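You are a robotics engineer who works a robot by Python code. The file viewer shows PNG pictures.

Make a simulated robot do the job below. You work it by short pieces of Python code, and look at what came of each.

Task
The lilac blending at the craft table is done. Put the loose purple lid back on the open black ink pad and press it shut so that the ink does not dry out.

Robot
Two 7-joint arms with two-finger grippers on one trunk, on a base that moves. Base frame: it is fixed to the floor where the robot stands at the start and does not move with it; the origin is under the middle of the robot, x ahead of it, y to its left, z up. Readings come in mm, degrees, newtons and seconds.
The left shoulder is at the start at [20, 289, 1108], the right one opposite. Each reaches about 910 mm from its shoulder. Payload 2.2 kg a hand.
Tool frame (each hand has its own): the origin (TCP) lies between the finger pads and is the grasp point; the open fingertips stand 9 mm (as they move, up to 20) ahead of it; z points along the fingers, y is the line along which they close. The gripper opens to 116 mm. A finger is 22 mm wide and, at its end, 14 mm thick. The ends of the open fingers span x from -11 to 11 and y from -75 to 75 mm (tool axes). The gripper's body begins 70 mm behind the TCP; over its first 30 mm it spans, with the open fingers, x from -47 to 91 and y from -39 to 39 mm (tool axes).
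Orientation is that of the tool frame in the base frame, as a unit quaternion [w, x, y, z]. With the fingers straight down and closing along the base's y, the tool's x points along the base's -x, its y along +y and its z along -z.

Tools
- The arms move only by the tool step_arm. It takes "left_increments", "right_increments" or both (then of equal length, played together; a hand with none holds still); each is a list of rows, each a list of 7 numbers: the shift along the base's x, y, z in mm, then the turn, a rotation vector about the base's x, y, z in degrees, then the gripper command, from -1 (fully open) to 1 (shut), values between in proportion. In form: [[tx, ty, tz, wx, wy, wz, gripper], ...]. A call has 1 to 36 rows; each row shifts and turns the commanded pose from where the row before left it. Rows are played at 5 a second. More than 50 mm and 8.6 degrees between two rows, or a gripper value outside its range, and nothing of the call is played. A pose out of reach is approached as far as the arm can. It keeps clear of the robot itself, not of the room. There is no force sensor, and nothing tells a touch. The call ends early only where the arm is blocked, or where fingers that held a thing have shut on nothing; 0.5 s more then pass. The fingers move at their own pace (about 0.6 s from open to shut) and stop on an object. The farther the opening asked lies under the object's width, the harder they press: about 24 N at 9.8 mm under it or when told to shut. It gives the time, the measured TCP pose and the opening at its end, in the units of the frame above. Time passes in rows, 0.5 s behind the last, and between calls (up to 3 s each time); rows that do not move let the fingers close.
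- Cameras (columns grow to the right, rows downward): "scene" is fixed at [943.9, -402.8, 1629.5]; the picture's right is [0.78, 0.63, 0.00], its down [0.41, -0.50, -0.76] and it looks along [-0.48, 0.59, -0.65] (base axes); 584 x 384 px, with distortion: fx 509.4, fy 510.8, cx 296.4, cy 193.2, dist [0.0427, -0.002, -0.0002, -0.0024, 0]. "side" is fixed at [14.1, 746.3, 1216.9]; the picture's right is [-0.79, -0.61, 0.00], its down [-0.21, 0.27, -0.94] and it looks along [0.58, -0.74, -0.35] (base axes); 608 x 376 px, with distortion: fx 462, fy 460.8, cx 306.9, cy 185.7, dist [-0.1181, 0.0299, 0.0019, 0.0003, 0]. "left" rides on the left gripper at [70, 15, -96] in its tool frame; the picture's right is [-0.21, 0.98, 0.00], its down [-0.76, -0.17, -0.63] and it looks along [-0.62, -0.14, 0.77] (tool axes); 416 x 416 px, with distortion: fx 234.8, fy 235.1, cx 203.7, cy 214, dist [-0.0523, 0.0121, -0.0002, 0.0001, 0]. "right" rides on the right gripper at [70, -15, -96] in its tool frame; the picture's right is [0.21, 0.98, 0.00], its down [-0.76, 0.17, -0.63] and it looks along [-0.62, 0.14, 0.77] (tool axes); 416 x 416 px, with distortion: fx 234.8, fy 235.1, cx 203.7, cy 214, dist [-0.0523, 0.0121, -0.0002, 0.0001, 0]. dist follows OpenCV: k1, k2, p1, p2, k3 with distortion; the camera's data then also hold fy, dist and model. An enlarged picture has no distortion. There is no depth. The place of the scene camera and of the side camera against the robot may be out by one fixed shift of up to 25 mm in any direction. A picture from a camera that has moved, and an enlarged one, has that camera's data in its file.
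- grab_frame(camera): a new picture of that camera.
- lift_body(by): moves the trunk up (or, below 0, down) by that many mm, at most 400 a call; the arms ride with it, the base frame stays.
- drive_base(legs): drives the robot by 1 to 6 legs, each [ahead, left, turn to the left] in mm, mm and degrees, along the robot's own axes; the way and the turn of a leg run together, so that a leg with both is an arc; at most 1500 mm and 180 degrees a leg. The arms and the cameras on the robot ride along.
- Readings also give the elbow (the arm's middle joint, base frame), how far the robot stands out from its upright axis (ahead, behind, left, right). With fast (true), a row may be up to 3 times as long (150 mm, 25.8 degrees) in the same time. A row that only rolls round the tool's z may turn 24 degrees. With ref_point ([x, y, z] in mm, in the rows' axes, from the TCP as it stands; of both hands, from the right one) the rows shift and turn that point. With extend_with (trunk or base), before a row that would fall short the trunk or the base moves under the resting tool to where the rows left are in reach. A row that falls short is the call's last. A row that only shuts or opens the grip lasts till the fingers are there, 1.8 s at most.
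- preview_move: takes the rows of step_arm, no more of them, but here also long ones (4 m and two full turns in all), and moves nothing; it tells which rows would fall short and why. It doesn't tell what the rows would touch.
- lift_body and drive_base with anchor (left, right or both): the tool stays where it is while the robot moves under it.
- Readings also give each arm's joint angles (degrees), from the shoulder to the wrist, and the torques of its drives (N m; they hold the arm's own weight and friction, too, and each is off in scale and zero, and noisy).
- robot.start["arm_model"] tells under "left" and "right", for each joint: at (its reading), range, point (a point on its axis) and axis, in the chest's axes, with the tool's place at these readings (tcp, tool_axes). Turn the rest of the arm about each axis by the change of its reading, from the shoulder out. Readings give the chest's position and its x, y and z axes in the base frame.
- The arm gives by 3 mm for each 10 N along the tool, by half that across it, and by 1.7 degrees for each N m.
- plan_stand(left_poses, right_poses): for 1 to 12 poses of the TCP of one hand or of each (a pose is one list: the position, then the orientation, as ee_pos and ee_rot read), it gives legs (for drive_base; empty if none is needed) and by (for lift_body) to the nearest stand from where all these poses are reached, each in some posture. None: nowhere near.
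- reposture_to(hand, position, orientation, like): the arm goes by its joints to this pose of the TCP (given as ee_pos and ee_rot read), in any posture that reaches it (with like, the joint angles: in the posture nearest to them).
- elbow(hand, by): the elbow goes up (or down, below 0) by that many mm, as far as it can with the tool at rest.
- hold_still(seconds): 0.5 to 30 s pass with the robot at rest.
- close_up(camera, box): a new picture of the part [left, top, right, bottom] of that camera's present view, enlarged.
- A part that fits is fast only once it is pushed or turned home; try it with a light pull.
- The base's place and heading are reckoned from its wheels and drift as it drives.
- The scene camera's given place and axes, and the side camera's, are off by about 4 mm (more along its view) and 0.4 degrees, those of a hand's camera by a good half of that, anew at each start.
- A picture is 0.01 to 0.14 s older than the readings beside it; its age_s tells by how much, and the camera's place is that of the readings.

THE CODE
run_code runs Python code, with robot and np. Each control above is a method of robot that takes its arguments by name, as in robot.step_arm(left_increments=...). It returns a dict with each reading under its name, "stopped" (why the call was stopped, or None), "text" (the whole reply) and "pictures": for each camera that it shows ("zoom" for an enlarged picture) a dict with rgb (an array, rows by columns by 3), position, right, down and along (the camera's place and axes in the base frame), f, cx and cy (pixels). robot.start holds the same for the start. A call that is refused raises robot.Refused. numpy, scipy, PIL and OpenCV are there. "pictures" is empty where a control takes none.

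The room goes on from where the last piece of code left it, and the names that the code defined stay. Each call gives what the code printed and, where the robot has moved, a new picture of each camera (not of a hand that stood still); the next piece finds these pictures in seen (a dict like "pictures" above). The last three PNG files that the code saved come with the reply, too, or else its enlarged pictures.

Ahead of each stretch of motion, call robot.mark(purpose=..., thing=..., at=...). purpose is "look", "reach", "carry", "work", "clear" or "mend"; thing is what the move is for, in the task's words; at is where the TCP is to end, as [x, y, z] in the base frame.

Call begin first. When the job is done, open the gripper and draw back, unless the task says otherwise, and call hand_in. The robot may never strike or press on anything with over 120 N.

Request:
begin()

```text
The code runs in /workdir/runs/start0.
time_s: 0.0
left_ee_pos: [310.0, 451.8, 1047.6]
left_ee_rot: [-0.001, 0.001, 1.0, 0.0]
left_grip_width: 114.4
left_joint angles: [170.0, -6.3, -35.4, 128.7, 14.8, -47.6, -44.5]
left_joint torques: [9.16, -3.24, -2.31, -6.84, -0.05, 0.03, 0.04]
left_elbow: [110.4, 270.2, 1461.0]
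right_ee_pos: [326.9, 24.5, 1034.9]
right_ee_rot: [-0.001, -0.001, 1.0, -0.001]
right_grip_width: 114.3
right_joint angles: [122.7, 8.2, 82.1, 109.5, 120.1, 77.6, -84.4]
right_joint torques: [11.67, 3.34, 12.39, -3.59, 0.03, 0.01, 0.19]
right_elbow: [328.7, -311.5, 1299.6]
trunk travel left (down, up): [-251.0, 239.0]
robot x, y, heading: [1.8, 0.3, 0.1]
stands out: [412.0, 274.0, 526.0, 373.0]
chest position: [2.8, 2.1, 1106.5]
chest axes: [[1.0, 0.0, -0.0031], [0.0, 1.0, -0.0015], [0.0031, 0.0015, 1.0]]
at 0 s; pictures: scene, right, left, side
```

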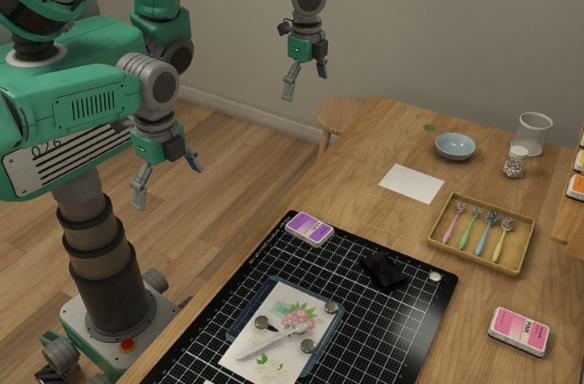

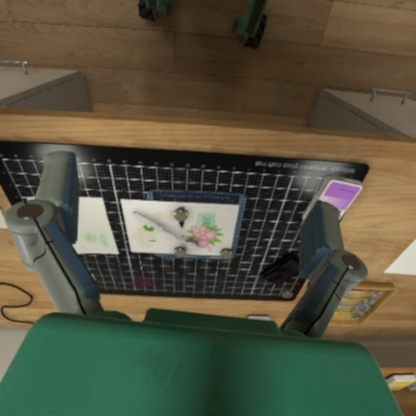

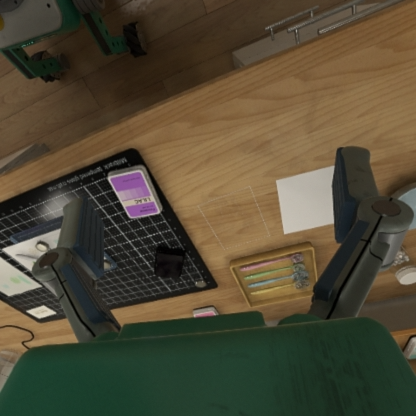

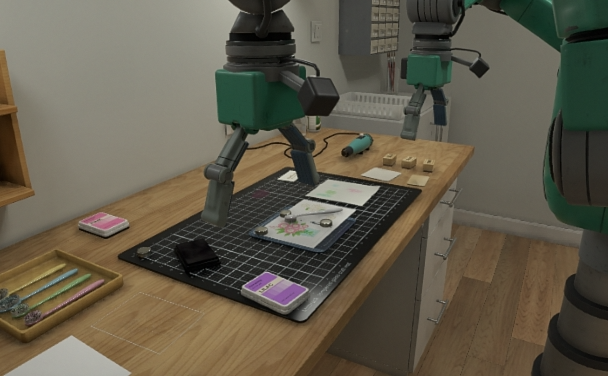

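```python
from PIL import Image
import cv2
print(robot.start.keys())
for k,p in robot.start['pictures'].items():
    print(k,{a:(b if a!='rgb' else b.shape) for a,b in p.items()})
Z={}
Z['sc_lid']=robot.close_up(camera='scene',box=[270,195,350,260])['pictures']['zoom']
Z['sc_pad']=robot.close_up(camera='scene',box=[345,238,425,303])['pictures']['zoom']
Z['si_lid']=robot.close_up(camera='side',box=[230,260,320,325])['pictures']['zoom']
for k,p in Z.items():
    print(k,{a:(b if a!='rgb' else b.shape) for a,b in p.items()})
```

```text
dict_keys(['stopped', 'text', 'time_s', 'left_ee_pos', 'left_ee_rot', 'left_grip_width', 'left_joint angles', 'left_joint torques', 'left_elbow', 'right_ee_pos', 'right_ee_rot', 'right_grip_width', 'right_joint angles', 'right_joint torques', 'right_elbow', 'trunk travel left (down, up)', 'robot x, y, heading', 'stands out', 'chest position', 'chest axes', 'pictures', 'arm_model'])
scene {'position': array([ 943.9, -402.8, 1629.5]), 'right': array([0.7793, 0.6267, 0.    ]), 'down': array([ 0.4057, -0.5045, -0.7622]), 'along': array([-0.4776,  0.5939, -0.6474]), 'f': 509.4, 'cx': 296.4, 'cy': 193.2, 'fy': 510.8, 'dist': array([ 0.0427, -0.002 , -0.0002, -0.0024,  0.    ]), 'model': 'radial', 'age_s': 0.025, 'rgb': (384, 584, 3)}
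right {'position': array([ 257. ,    7.5, 1130.1]), 'right': array([-2.159e-01,  9.764e-01, -1.000e-04]), 'down': array([0.7572, 0.1674, 0.6313]), 'along': array([ 0.6164,  0.1362, -0.7755]), 'f': 234.8, 'cx': 203.7, 'cy': 214.0, 'fy': 235.1, 'dist': array([-0.0523,  0.0121, -0.0002,  0.0001,  0.    ]), 'model': 'radial', 'age_s': 0.054, 'rgb': (416, 416, 3)}
left {'position': array([ 238.6,  467. , 1142.8]), 'right': array([2.149e-01, 9.766e-01, 6.000e-04]), 'down': array([ 0.7565, -0.167 ,  0.6323]), 'along': array([ 0.6177, -0.1354, -0.7747]), 'f': 234.8, 'cx': 203.7, 'cy': 214.0, 'fy': 235.1, 'dist': array([-0.0523,  0.0121, -0.0002,  0.0001,  0.    ]), 'model': 'radial', 'age_s': 0.035, 'rgb': (416, 416, 3)}
side {'position': array([  14.1,  746.3, 1216.9]), 'right': array([-0.79  , -0.6131,  0.    ]), 'down': array([-0.2125,  0.2738, -0.938 ]), 'along': array([ 0.5751, -0.741 , -0.3466]), 'f': 462.0, 'cx': 306.9, 'cy': 185.7, 'fy': 460.8, 'dist': array([-0.1181,  0.0299,  0.0019,  0.0003,  0.    ]), 'model': 'radial', 'age_s': 0.032, 'rgb': (376, 608, 3)}
sc_lid {'position': array([ 943.9, -402.8, 1629.5]), 'right': array([0.7793, 0.6267, 0.    ]), 'down': array([ 0.4057, -0.5045, -0.7622]), 'along': array([-0.4776,  0.5939, -0.6474]), 'f': 3025.2, 'cx': 211.0, 'cy': -10.6, 'age_s': 0.025, 'rgb': (385, 584, 3)}
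sc_pad {'position': array([ 943.9, -402.8, 1629.5]), 'right': array([0.7793, 0.6267, 0.    ]), 'down': array([ 0.4057, -0.5045, -0.7622]), 'along': array([-0.4776,  0.5939, -0.6474]), 'f': 3032.8, 'cx': -235.2, 'cy': -265.5, 'age_s': 0.025, 'rgb': (385, 584, 3)}
si_lid {'position': array([  14.1,  746.3, 1216.9]), 'right': array([-0.79  , -0.6131,  0.    ]), 'down': array([-0.2125,  0.2738, -0.938 ]), 'along': array([ 0.5751, -0.741 , -0.3466]), 'f': 2615.7, 'cx': 487.0, 'cy': -422.8, 'age_s': 0.032, 'rgb': (378, 608, 3)}
at 0 s; pictures: 002_zoom.png, 003_zoom.png, 004_zoom.png
```

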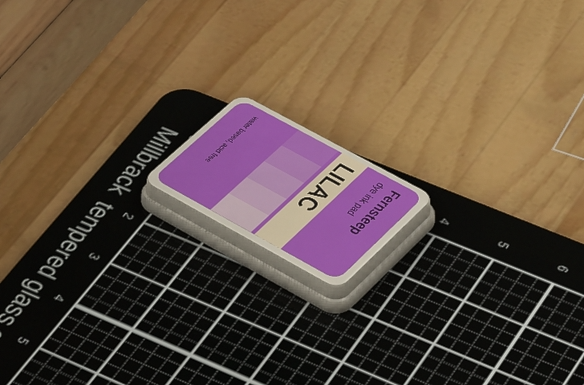

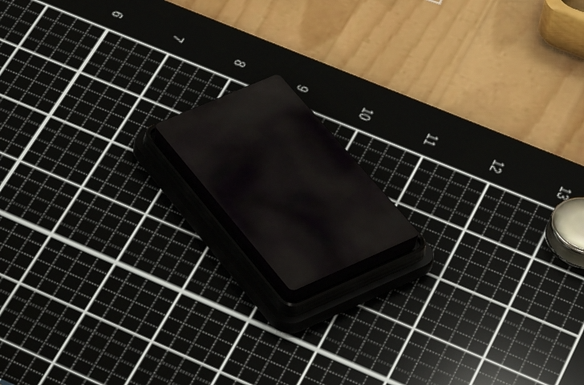

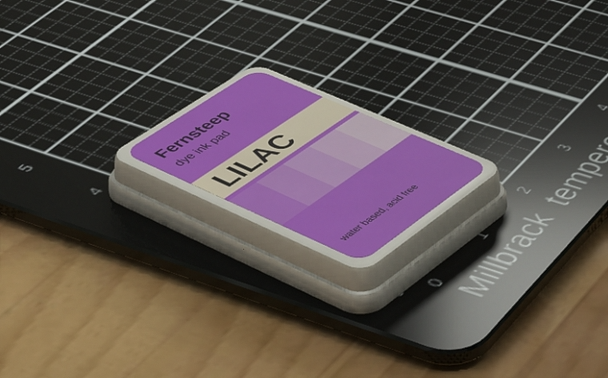

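```python
Z['si_pad']=robot.close_up(camera='side',box=[155,225,245,285])['pictures']['zoom']
Z['l_lid']=robot.close_up(camera='left',box=[95,153,175,233])['pictures']['zoom']
Z['l_pad']=robot.close_up(camera='left',box=[134,227,204,297])['pictures']['zoom']
Z['r_lid']=robot.close_up(camera='right',box=[295,163,375,243])['pictures']['zoom']
Z['r_pad']=robot.close_up(camera='right',box=[245,232,315,302])['pictures']['zoom']
Z['sc_pink']=robot.close_up(camera='scene',box=[475,298,565,365])['pictures']['zoom']
Z['si_pink']=robot.close_up(camera='side',box=[60,195,150,255])['pictures']['zoom']
def gam(im,g=0.5):
    return (255*(im/255.)**g).astype(np.uint8)
def save(name,im,s=1):
    if s!=1: im=cv2.resize(im,None,fx=s,fy=s,interpolation=cv2.INTER_CUBIC)
    Image.fromarray(im).save(name)
def hs(l):
    h=max(i.shape[0] for i in l)
    return np.hstack([np.pad(i,((0,h-i.shape[0]),(0,0),(0,0))) for i in l])
save('a.png',hs([gam(Z['sc_pad']['rgb']),gam(Z['si_pad']['rgb'])]))
save('b.png',np.vstack([hs([Z['l_lid']['rgb'],gam(Z['l_pad']['rgb'])]),hs([Z['r_lid']['rgb'],gam(Z['r_pad']['rgb'])])]))
save('c.png',hs([gam(Z['sc_pink']['rgb'],.7),gam(Z['si_pink']['rgb'],.7)]))
```

```text
at 0 s; pictures: a.png, b.png, c.png
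```

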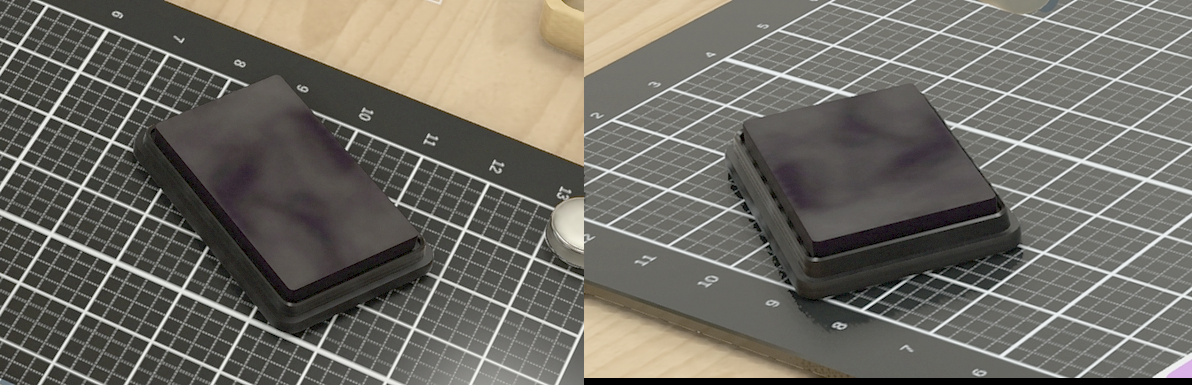

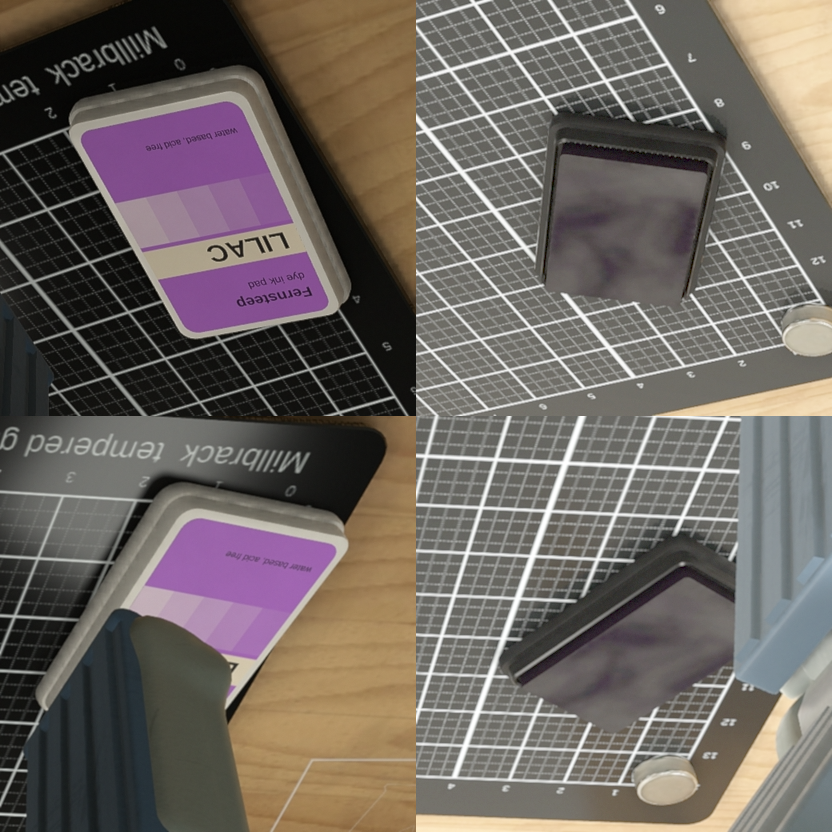

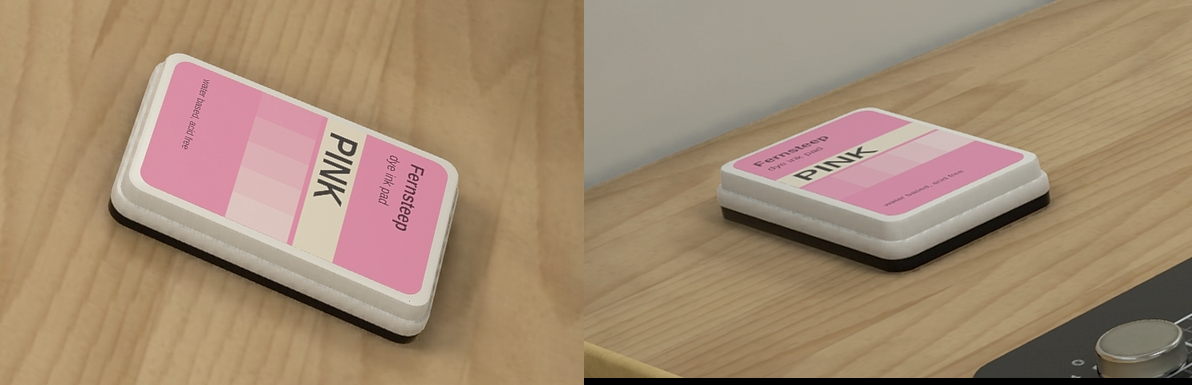

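```python
from scipy.optimize import least_squares
from scipy.spatial.transform import Rotation as Rot
def camR(p):
    R=np.array([p['right'],p['down'],p['along']]);u,s,vt=np.linalg.svd(R);return u@vt
def ray(p,uv):
    if 'dist' in p:
        K=np.array([[p['f'],0,p['cx']],[0,p['fy'],p['cy']],[0,0,1]])
        x,y=cv2.undistortPoints(np.array([[uv]],float),K,p['dist'])[0,0]
    else:
        x,y=(uv[0]-p['cx'])/p['f'],(uv[1]-p['cy'])/p['f']
    d=camR(p).T@np.array([x,y,1]);return np.array(p['position']),d/np.linalg.norm(d)
def proj(p,X):
    X=np.atleast_2d(X);c=(X-p['position'])@camR(p).T
    x,y=c[:,0]/c[:,2],c[:,1]/c[:,2]
    if 'dist' in p:
        k1,k2,p1,p2,k3=p['dist'];r2=x*x+y*y;s=1+k1*r2+k2*r2*r2
        x,y=x*s+2*p1*x*y+p2*(r2+2*x*x),y*s+p1*(r2+2*y*y)+2*p2*x*y
    return np.c_[p['f']*x+p['cx'],p.get('fy',p['f'])*y+p['cy']]
def tri(obs):
    A=np.zeros((3,3));b=np.zeros(3);rs=[ray(p,uv) for p,uv in obs]
    for o,d in rs:
        M=np.eye(3)-np.outer(d,d);A+=M;b+=M@o
    X=np.linalg.solve(A,b)
    return X,[round(float(np.linalg.norm(np.cross(X-o,d))),1) for o,d in rs]
def onz(p,uv,z):
    o,d=ray(p,uv);return o+d*(z-o[2])/d[2]
np.set_printoptions(precision=2,suppress=True)
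pad={'A':{'sc':(277,74),'si':(229,243),'l':(292,174)},'B':{'sc':(419,235),'si':(158,118),'l':(266,305),'r':(197,316)},'C':{'sc':(292,291),'si':(331,84),'l':(129,291),'r':(105,269)},'D':{'sc':(155,126),'si':(415,200),'l':(145,153),'r':(270,159)}}
for k,o in pad.items():
    print(k,tri([(Z[c+'_pad'],uv) for c,uv in o.items()]), tri([(Z[c+'_pad'],uv) for c,uv in o.items() if c in('sc','si')]), tri([(Z[c+'_pad'],uv) for c,uv in o.items() if c in('l','r')]) if 'r' in o else '')
Z['sc_mat']=robot.close_up(camera='scene',box=[240,195,470,346])['pictures']['zoom']
Z['si_mat']=robot.close_up(camera='side',box=[110,185,360,340])['pictures']['zoom']
Z['l_mat']=robot.close_up(camera='left',box=[55,140,225,310])['pictures']['zoom']
Z['r_mat']=robot.close_up(camera='right',box=[215,150,375,310])['pictures']['zoom']
save('a.png',Z['sc_mat']['rgb'],2);save('b.png',Z['si_mat']['rgb'],2);save('c.png',hs([Z['l_mat']['rgb'],Z['r_mat']['rgb']]),2)
```

```text
A (array([607.94, 327.38, 808.63]), [7.6, 7.6, 12.4]) (array([608.8 , 317.93, 810.39]), [1.7, 1.7]) 
B (array([689.29, 290.78, 806.63]), [6.5, 8.1, 15.1, 4.6]) (array([687.67, 282.85, 810.31]), [1.4, 1.4]) (array([710.32, 299.16, 791.91]), [0.9, 0.9])
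C (array([667.54, 240.85, 806.39]), [6.2, 7.2, 13.7, 3.6]) (array([665.59, 233.82, 809.4 ]), [1.0, 1.0]) (array([685.42, 247.04, 793.85]), [0.6, 0.6])
D (array([589.94, 274.84, 806.8 ]), [6.8, 6.8, 14.0, 4.8]) (array([587.43, 268.19, 809.72]), [1.3, 1.3]) (array([606.1 , 282.15, 793.64]), [1.2, 1.2])
at 0 s; pictures: a.png, b.png, c.png
```

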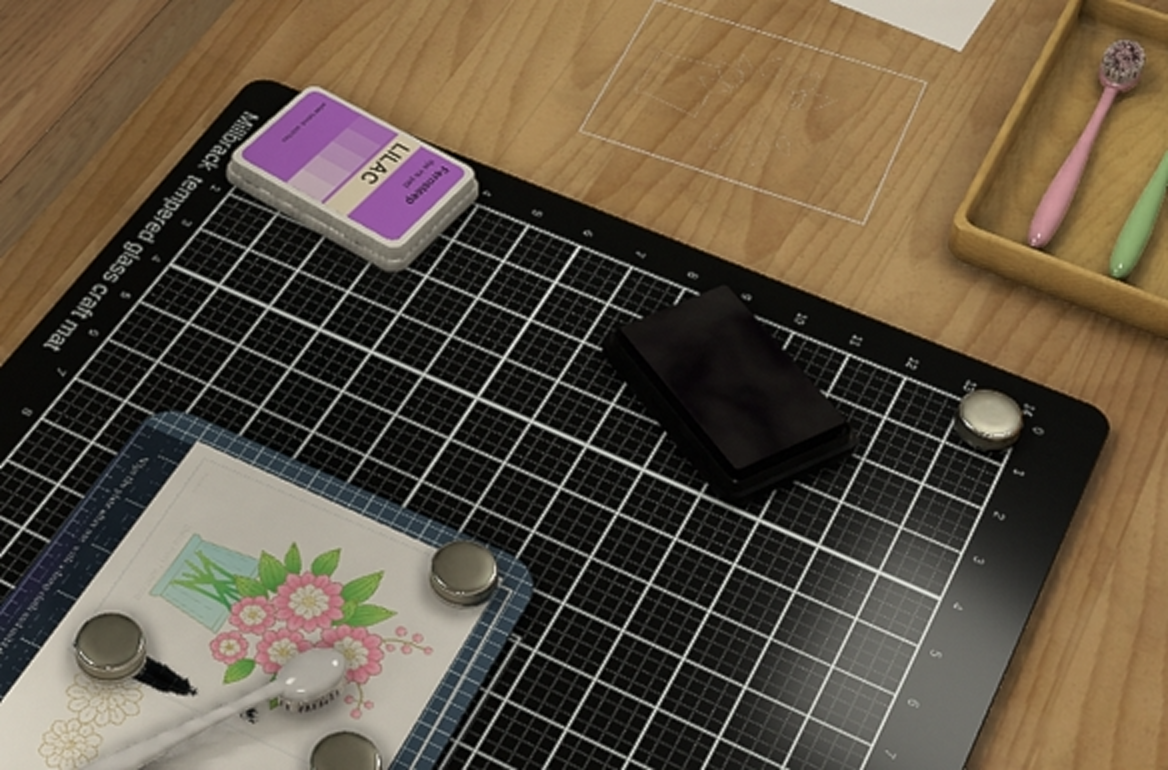

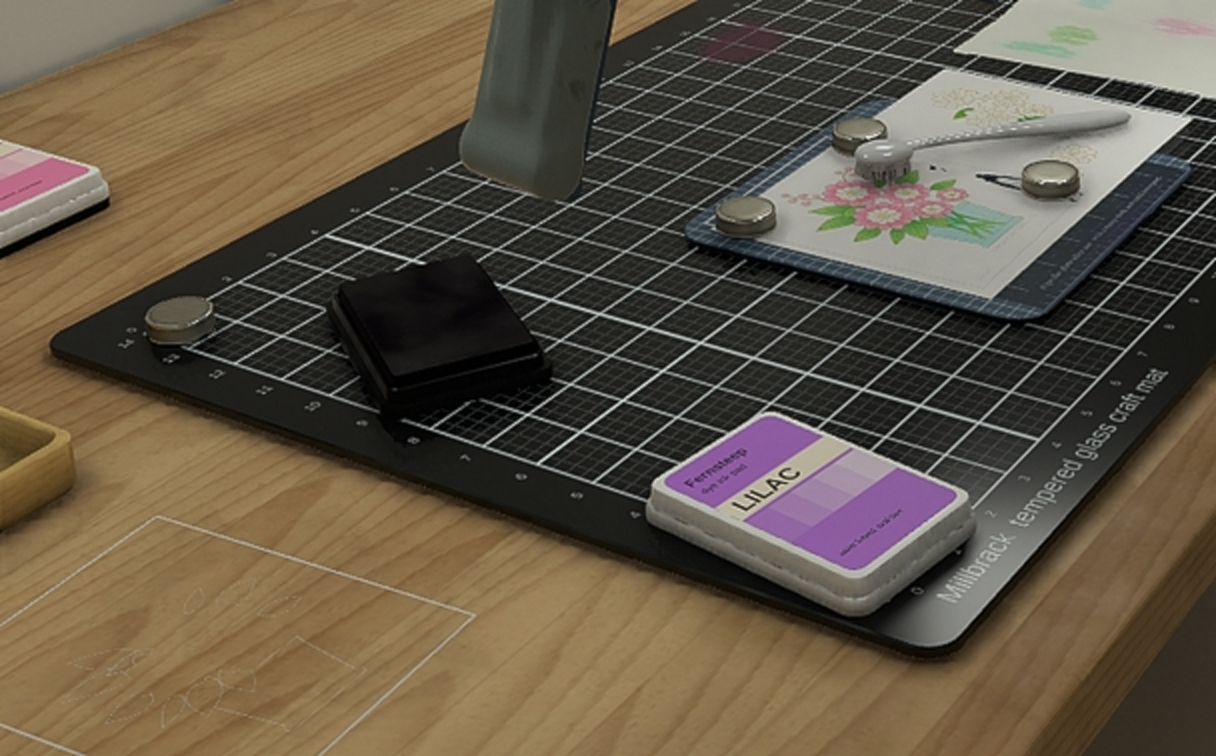

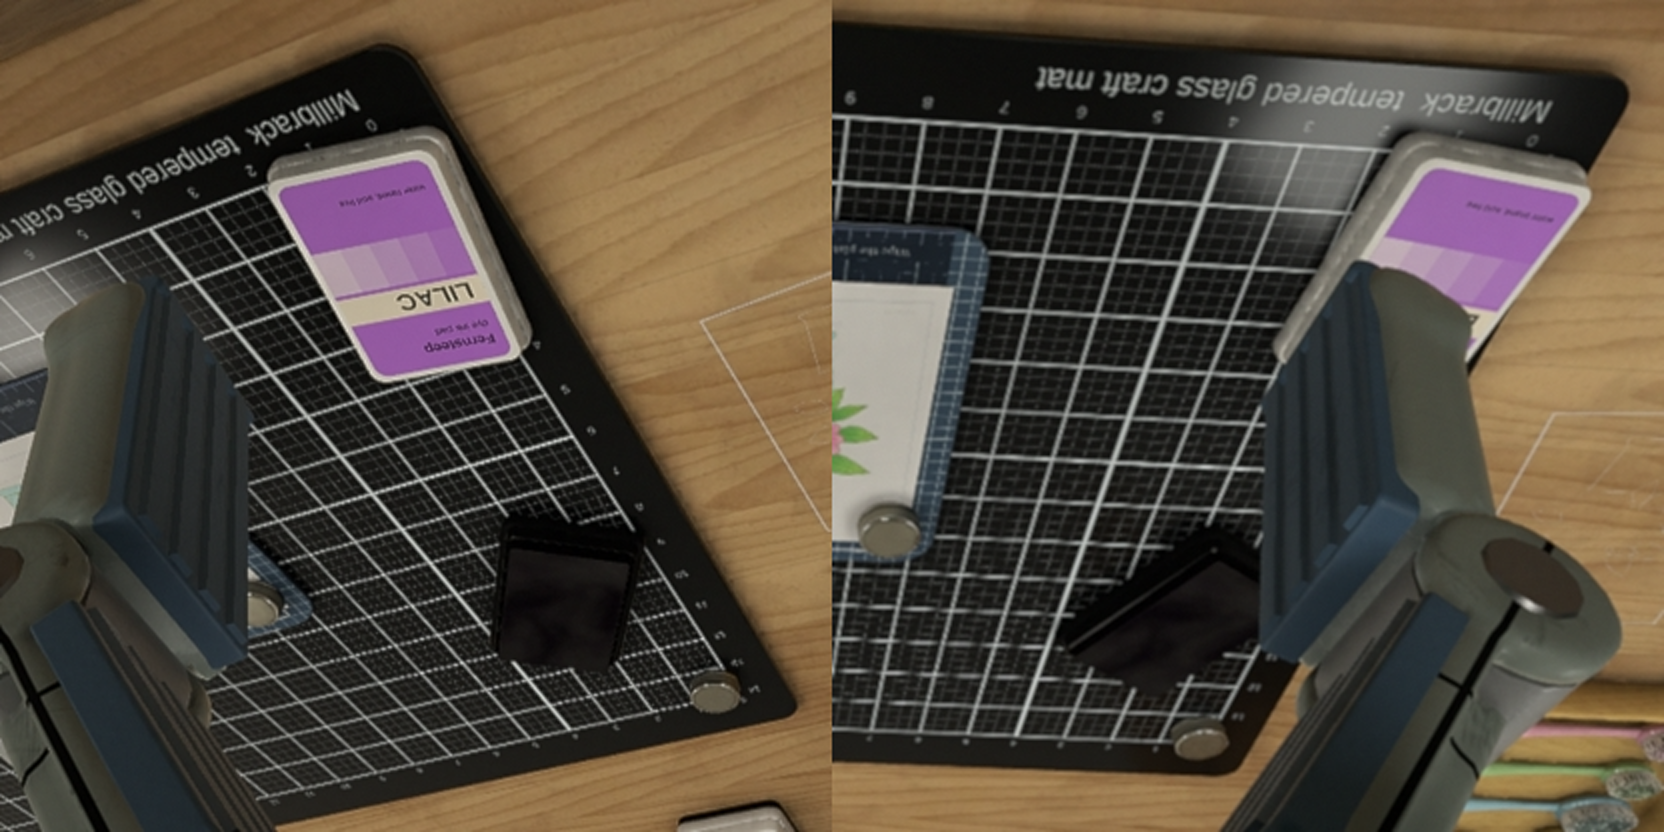

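```python
from scipy.ndimage import map_coordinates, gaussian_filter
PITCH=25.4
def G(i,j): return np.array([i*PITCH,-j*PITCH,0.])
init={'sc':[((0,4),(169,264)),((6,0),(579,246)),((12,0),(907,377)),((14,4),(940,598)),((14,7),(869,744))],
'si':[((0,4),(1037,440)),((6,0),(540,465)),((14,4),(330,237)),((12,0),(238,363)),((6,4),(706,343))],
'l':[((0,4),(151,230)),((6,0),(573,436)),((14,4),(566,727)),((6,4),(374,494))],
'r':[((0,4),(394,141)),((14,4),(187,736)),((6,4),(276,460)),((0,9),(15,116)),((14,2),(284,740))]}
# pose: (R world->cam, C) in mat frame
def P(p,pose,X):
    R,C=pose;c=(np.atleast_2d(X)-C)@R.T
    return np.c_[p['f']*c[:,0]/c[:,2]+p['cx'],p['f']*c[:,1]/c[:,2]+p['cy']]
def upd(pose,x): return (Rot.from_rotvec(x[:3]).as_matrix()@pose[0],pose[1]+x[3:6])
poses={}
for c,l in init.items():
    p=Z[c+'_mat'];pose0=(camR(p),p['position']-np.array([400,300,780]))
    X=np.array([G(*a) for a,b in l]);uv=np.array([b for a,b in l])/2-0.25
    s=least_squares(lambda x:(P(p,upd(pose0,x),X)-uv).ravel(),np.zeros(6),x_scale=[.01]*3+[5]*3)
    poses[c]=upd(pose0,s.x);print(c,s.fun)
    Rm=camR(p).T@poses[c][0];print(Rot.from_matrix(Rm).as_rotvec(degrees=True),p['position']-Rm@poses[c][1])
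def overlay_grid(p,pose,s=2):
    im=cv2.resize(p['rgb'],None,fx=s,fy=s,interpolation=cv2.INTER_CUBIC)
    for i in range(15):
        for j in range(23):
            u=(P(p,pose,G(i,j))[0]+.5)*s-.5
            if abs(u).max()<5000: cv2.circle(im,(int(u[0]*16),int(u[1]*16)),32,(255,0,0),-1,cv2.LINE_AA,4)
    return im
save('a.png',overlay_grid(Z['sc_mat'],poses['sc']));save('b.png',overlay_grid(Z['si_mat'],poses['si']));save('c.png',hs([overlay_grid(Z['l_mat'],poses['l']),overlay_grid(Z['r_mat'],poses['r'])]))
```

```text
sc [-0.21 -0.01  0.45  0.08 -0.19 -0.03 -0.14 -0.12  0.1   0.09]
[ 0.01 -0.3   8.3 ] [388.62 286.27 795.53]
si [ 0.91  0.13 -0.13 -0.49  0.17 -0.35  0.62  0.45 -1.62  0.26]
[-0.21  0.34  8.57] [405.27 275.99 785.62]
l [ 0.32  0.09  0.3   0.04  0.4  -0.05 -1.02 -0.11]
[-0.21  0.54  8.1 ] [399.84 307.18 785.72]
r [-1.04 -0.3  -0.33 -0.39  2.46  0.78 -0.13 -0.09 -0.94  0.01]
[ 0.87 -0.08  8.77] [404.06 297.83 784.23]
at 0 s; pictures: a.png, b.png, c.png
```

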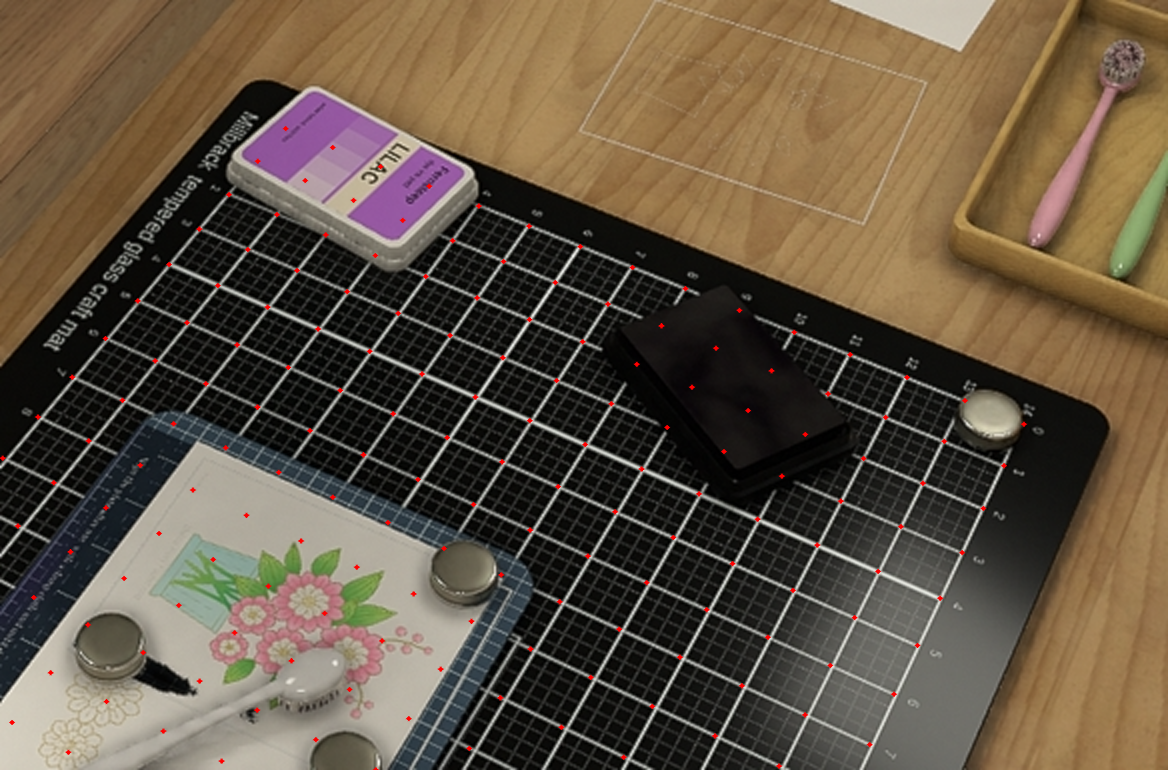

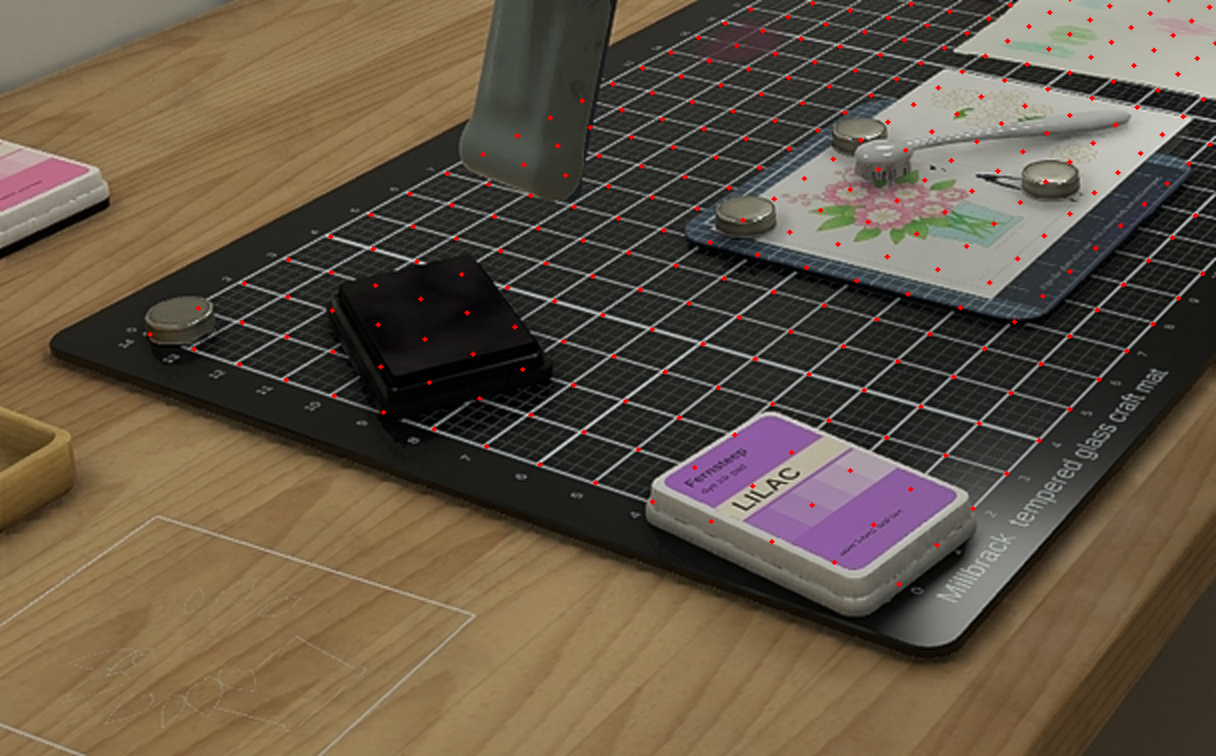

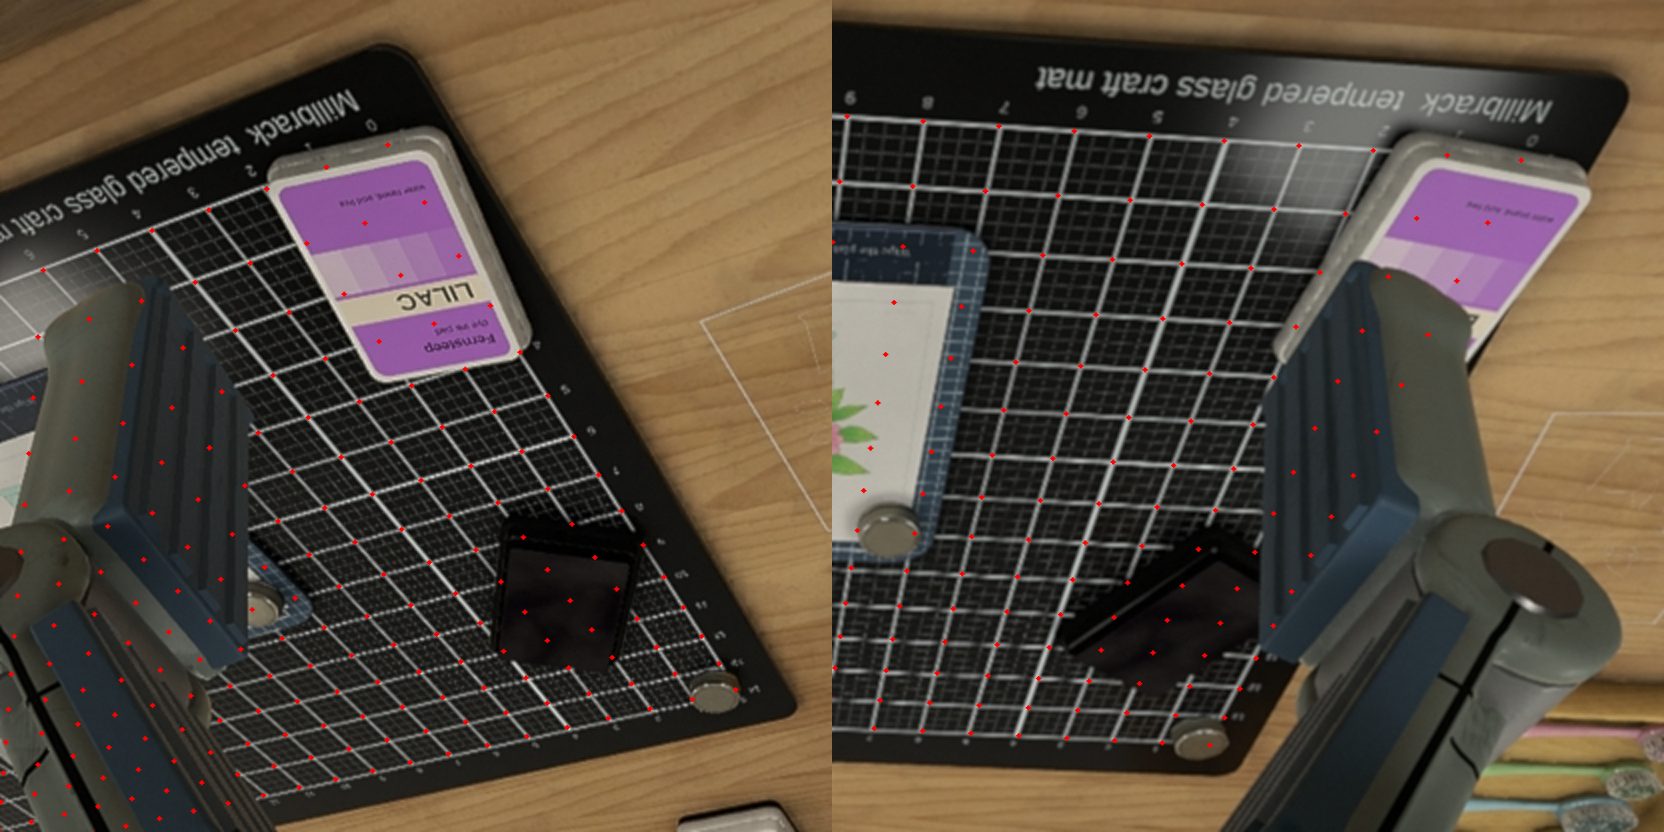

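```python
def gray(p,sig=0.7): return gaussian_filter(p['rgb'].astype(float).mean(2),sig)
GP=[];GD=[]
for i in range(15):
    for j in range(22):
        for t in (0.375,0.625):
            GP.append(G(i,j+t));GD.append([0,1,0])
for j in range(23):
    for i in range(14):
        for t in (0.375,0.625):
            GP.append(G(i+t,j));GD.append([1,0,0])
GP=np.array(GP);GD=np.array(GD,float);GN=np.c_[GD[:,1],GD[:,0],GD[:,2]]
def ridges(p,pose,w=2.8):
    g=gray(p);H,W=g.shape;out=[]
    ts=np.linspace(-w,w,41)
    zc=((GP-pose[1])@pose[0].T)[:,2]
    uv0=P(p,pose,GP)
    ok=(zc>20)&(uv0[:,0]>3)&(uv0[:,0]<W-4)&(uv0[:,1]>3)&(uv0[:,1]<H-4)
    for k in np.where(ok)[0]:
        uv=P(p,pose,GP[k]+ts[:,None]*GN[k])
        if uv.min()<1 or uv[:,0].max()>W-2 or uv[:,1].max()>H-2: continue
        v=map_coordinates(g,[uv[:,1],uv[:,0]],order=1)
        m=v.argmax();base=max(v[:3].mean(),v[-3:].mean())
        if m<6 or m>34 or v[m]-base<30 or base>110 or abs(v[:3].mean()-v[-3:].mean())>20: continue
        ww=np.clip(v-(base+0.4*(v[m]-base)),0,None)
        out.append((k,(ww[:,None]*uv).sum(0)/ww.sum()))
    return np.array([o[0] for o in out],int),np.array([o[1] for o in out])
def lineres(p,pose,X,D,uv):
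    a=P(p,pose,X);b=P(p,pose,X+D);t=b-a;t/=np.linalg.norm(t,axis=1)[:,None]
    return (uv-a)[:,0]*t[:,1]-(uv-a)[:,1]*t[:,0]
def refine(pics,pose,n=3,verbose=True):
    for it in range(n):
        ob=[(p,)+ridges(p,pose) for p in pics];ob=[o for o in ob if len(o[1])]
        f=lambda x:np.concatenate([lineres(p,upd(pose,x),GP[k],GD[k],uv) for p,k,uv in ob])
        s=least_squares(f,np.zeros(6),x_scale=[.01]*3+[5]*3,loss='cauchy',f_scale=0.4)
        pose=upd(pose,s.x)
    if verbose: print('n',len(s.fun),'med',np.median(abs(s.fun)).round(3))
    return pose
Z['r_mat2']=robot.close_up(camera='right',box=[70,140,240,310])['pictures']['zoom']
Z['sc_mat2']=robot.close_up(camera='scene',box=[270,270,445,384])['pictures']['zoom']
Z['sc_mat3']=robot.close_up(camera='scene',box=[140,260,325,384])['pictures']['zoom']
Z['si_mat2']=robot.close_up(camera='side',box=[230,160,430,285])['pictures']['zoom']
def matpose(p,pose):
    Rm=camR(p).T@pose[0];return Rm,p['position']-Rm@pose[1]
for c in poses:
    poses[c]=refine([p for k,p in Z.items() if k.startswith(c+'_') and 'pink' not in k],poses[c])
    Rm,t=matpose(Z[c+'_mat'],poses[c]);print(c,Rot.from_matrix(Rm).as_rotvec(degrees=True),t,poses[c][1])
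print(np.linalg.norm(poses['l'][1]-poses['r'][1]),np.linalg.norm(Z['l_mat']['position']-Z['r_mat']['position']))
print(np.linalg.norm(poses['sc'][1]-poses['si'][1]),np.linalg.norm(Z['sc_mat']['position']-Z['si_mat']['position']))
def M(p,pose):
    q=dict(p);q['right'],q['down'],q['along']=pose[0];q['position']=pose[1];return q
for k,o in pad.items():
    print(k,tri([(M(Z[c+'_pad'],poses[c]),uv) for c,uv in o.items()]))
save('a.png',gam(Z['sc_pad']['rgb']),2);save('b.png',gam(Z['si_pad']['rgb']),2);save('c.png',gam(Z['si_lid']['rgb'],.7),2)
```

```text
n 1078 med 0.061
sc [0.26 0.47 8.81] [387.28 287.53 794.52] [ 437.86 -763.04  842.38]
n 1205 med 0.111
si [-0.21  0.31  8.74] [402.69 278.99 788.2 ] [-315.49  519.53  428.62]
n 546 med 0.087
l [ 0.52 -0.02  8.7 ] [398.3  306.02 786.19] [-133.15  186.5   355.07]
n 746 med 0.111
r [ 0.06 -0.01  8.5 ] [403.3  297.62 784.88] [-187.48 -264.97  345.53]
454.8304649735469 460.04358489169266
1543.9359983635354 1534.6653087888576
A (array([221.99,  -2.84,  15.48]), [0.4, 0.1, 0.5])
B (array([294.47, -48.48,  15.23]), [0.4, 1.5, 1.3, 0.6])
C (array([264.85, -94.9 ,  15.27]), [0.7, 0.8, 0.7, 0.7])
D (array([192.74, -49.11,  14.93]), [0.5, 1.0, 0.4, 0.2])
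at 0 s; pictures: a.png, b.png, c.png
```

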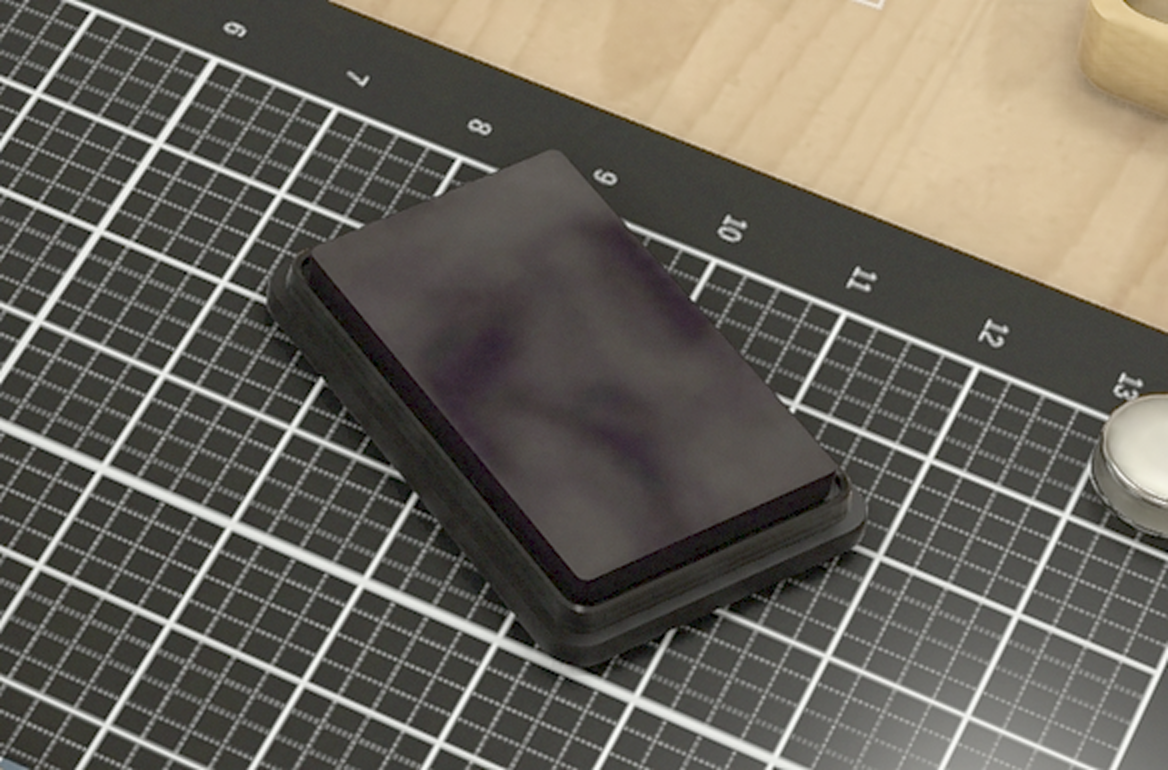

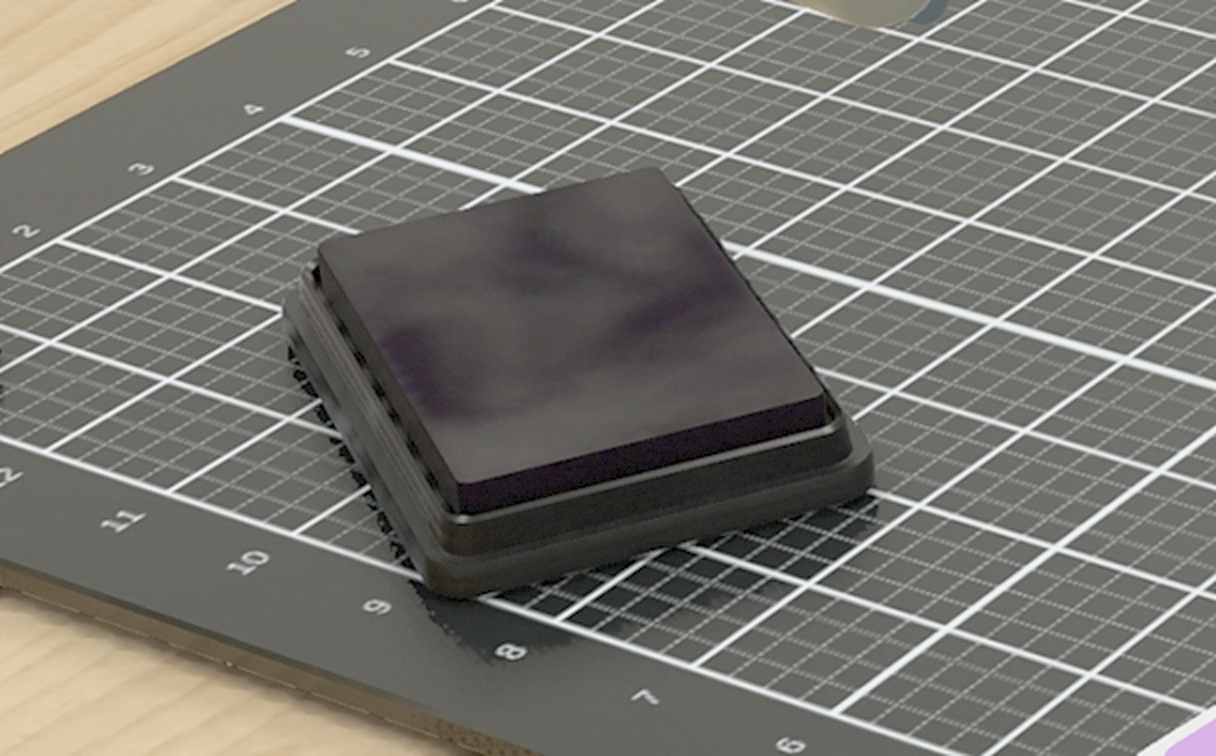

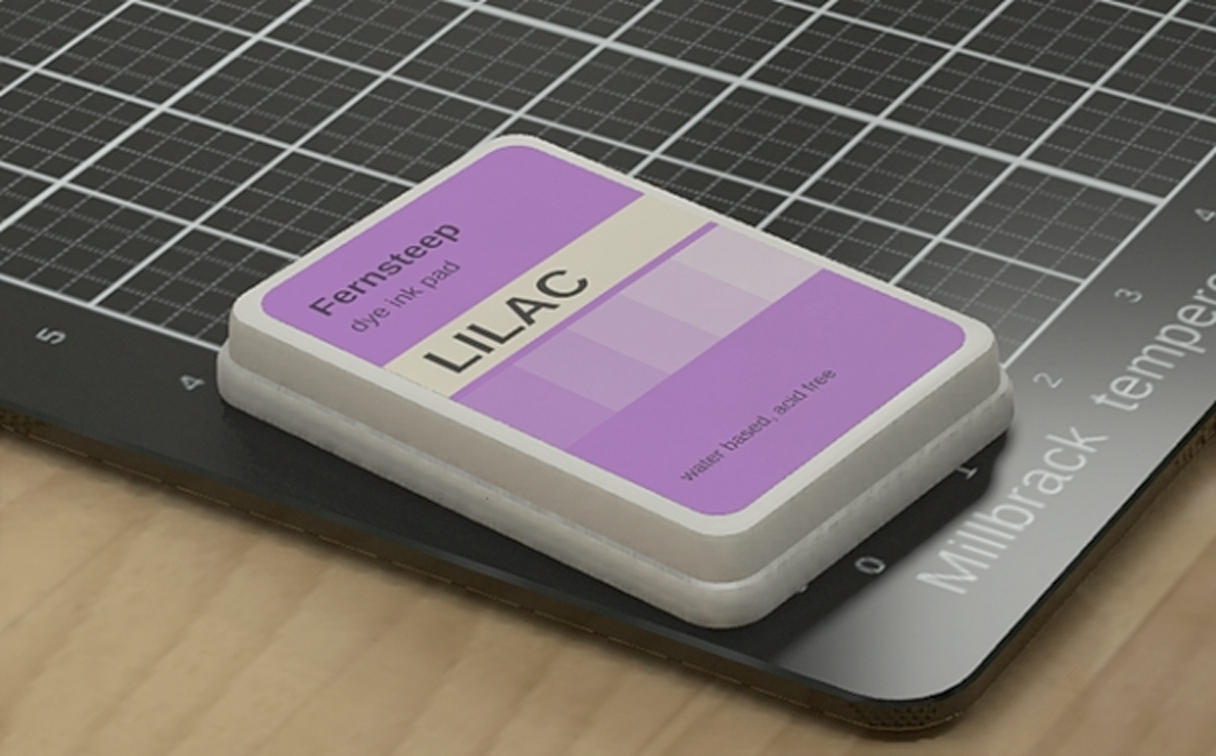

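```python
def Rz(d): return Rot.from_euler('z',d,degrees=True).as_matrix()
def rrect(L,W,r,z,n=8):
    pts=[]
    for k,(sx,sy) in enumerate([(1,1),(-1,1),(-1,-1),(1,-1)]):
        for a in np.linspace(k*90,k*90+90,n):
            pts.append([sx*(L/2-r)+r*np.cos(np.radians(a)),sy*(W/2-r)+r*np.sin(np.radians(a)),z])
    return np.array(pts)
def draw(p,pose,curves,s=2,g=.6,cols=[(255,0,0),(0,255,0),(0,160,255),(255,255,0),(255,0,255),(0,255,255)]):
    im=cv2.resize(gam(p['rgb'],g),None,fx=s,fy=s,interpolation=cv2.INTER_CUBIC)
    for k,c in enumerate(curves):
        u=(P(p,pose,c)+.5)*s-.5
        cv2.polylines(im,[(u*16).astype(np.int32)],True,cols[k%len(cols)],1,cv2.LINE_AA,4)
    return im
# label band corners
lb={'a':{'sc':(345,152),'si':(192,183.5),'l':(298,224)},'b':{'sc':(373,166),'si':(192,183.5),'l':(306,251)}}
print(tri([(M(Z['sc_lid'],poses['sc']),(373,166)),(M(Z['si_lid'],poses['si']),(191.5,183)),(M(Z['l_lid'],poses['l']),(306,251))]))
print(tri([(M(Z['sc_lid'],poses['sc']),(281,248)),(M(Z['si_lid'],poses['si']),(322,96)),(M(Z['l_lid'],poses['l']),(158,279))]))
for uv in [(243,99),(428,194),(340,282),(153,178)]: print(onz(M(Z['sc_lid'],poses['sc']),uv,15))
def sidepts(L,W,m,n=24):
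    X=[];N=[];S=[]
    for sy in(1,-1):
        for t in np.linspace(-1,1,n): S.append([t*(1-2*m/L),sy]);N.append([0,sy,0])
    for sx in(1,-1):
        for t in np.linspace(-1,1,n*2//3): S.append([sx,t*(1-2*m/W)]);N.append([sx,0,0])
    return np.array(S),np.array(N,float)
def edges(p,pose,img,X,N,w,thr,sign=1):
    H,W=img.shape;ts=np.linspace(-w,w,41);out=[]
    for k in range(len(X)):
        uv=P(p,pose,X[k]+ts[:,None]*N[k])
        if uv.min()<1 or uv[:,0].max()>W-2 or uv[:,1].max()>H-2: continue
        v=map_coordinates(img,[uv[:,1],uv[:,0]],order=1);d=np.gradient(v)*sign if sign else abs(np.gradient(v))
        m=d.argmax()
        if m<3 or m>37: continue
        a=m;b=m
        while a>0 and d[a-1]>.4*d[m]: a-=1
        while b<40 and d[b+1]>.4*d[m]: b+=1
        if d[a:b+1].sum()<thr: continue
        out.append((k,(d[a:b+1,None]*uv[a:b+1]).sum(0)/d[a:b+1].sum()))
    return np.array([o[0] for o in out],int),np.array([o[1] for o in out])
def green(p): return gaussian_filter(p['rgb'][...,1].astype(float),.7)
def purple(p):
    a=p['rgb'].astype(float);return gaussian_filter((a[...,2]-a[...,1]),.7)
def fit_rect(views,x0,imgf,w,thr,sign,m=7,n=3):
    x=np.array(x0,float)
    S,N=sidepts(x[4],x[5],m)
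    def geo(x):
        R=Rz(x[3]);return np.c_[S*x[4:6]/2,np.zeros(len(S))]@R.T+x[:3],N@R.T,np.c_[N[:,1],N[:,0],N[:,2]]@R.T
    for it in range(n):
        X,Nn,D=geo(x);ob=[(p,po)+edges(p,po,imgf(p),X,Nn,w,thr,sign) for p,po in views];ob=[o for o in ob if len(o[2])]
        def f(x):
            X,Nn,D=geo(x);return np.concatenate([lineres(p,po,X[k],D[k],uv) for p,po,k,uv in ob])
        s=least_squares(f,x,loss='cauchy',f_scale=.5);x=s.x
    print(len(s.fun),np.median(abs(s.fun)));return x
lidv=[(Z[c+'_lid'],poses[c]) for c in poses]
c4=np.array([onz(M(Z['sc_lid'],poses['sc']),uv,15) for uv in [(243,99),(428,194),(340,282),(153,178)]])
d=c4[1]+c4[2]-c4[0]-c4[3]
lid=fit_rect(lidv,[*c4.mean(0),np.degrees(np.arctan2(d[1],d[0])),np.linalg.norm(d)/2,np.linalg.norm(c4[0]-c4[3])],purple,2.5,12,-1)
print('lid',lid)
padv=[(Z[c+'_pad'],poses[c]) for c in poses]
def T(x,c,z0=0): return c@Rz(x[3]).T+np.array([x[0],x[1],z0])
lc=[T(lid,c) for c in [rrect(lid[4],lid[5],5,lid[2]),rrect(lid[4]+5,lid[5]+5,7,lid[2]),rrect(99,69,8,0)]]
save('a.png',draw(*lidv[0],lc));save('b.png',draw(*lidv[1],lc));save('c.png',hs([draw(*lidv[2],lc),draw(*lidv[3],lc)]))
```

```text
(array([67.83,  8.98, 13.26]), [1.5, 0.9, 0.6])
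(array([ 59.38, -47.54,  13.33]), [0.2, 0.2, 0.2])
[ 6.73 16.21 15.  ]
[95.46  5.29 15.  ]
[ 88.12 -53.36  15.  ]
[ -1.29 -40.85  15.  ]
264 0.11308501658769035
lid [ 45.57 -17.03  13.22  -8.    89.01  57.05]
at 0 s; pictures: a.png, b.png, c.png
```

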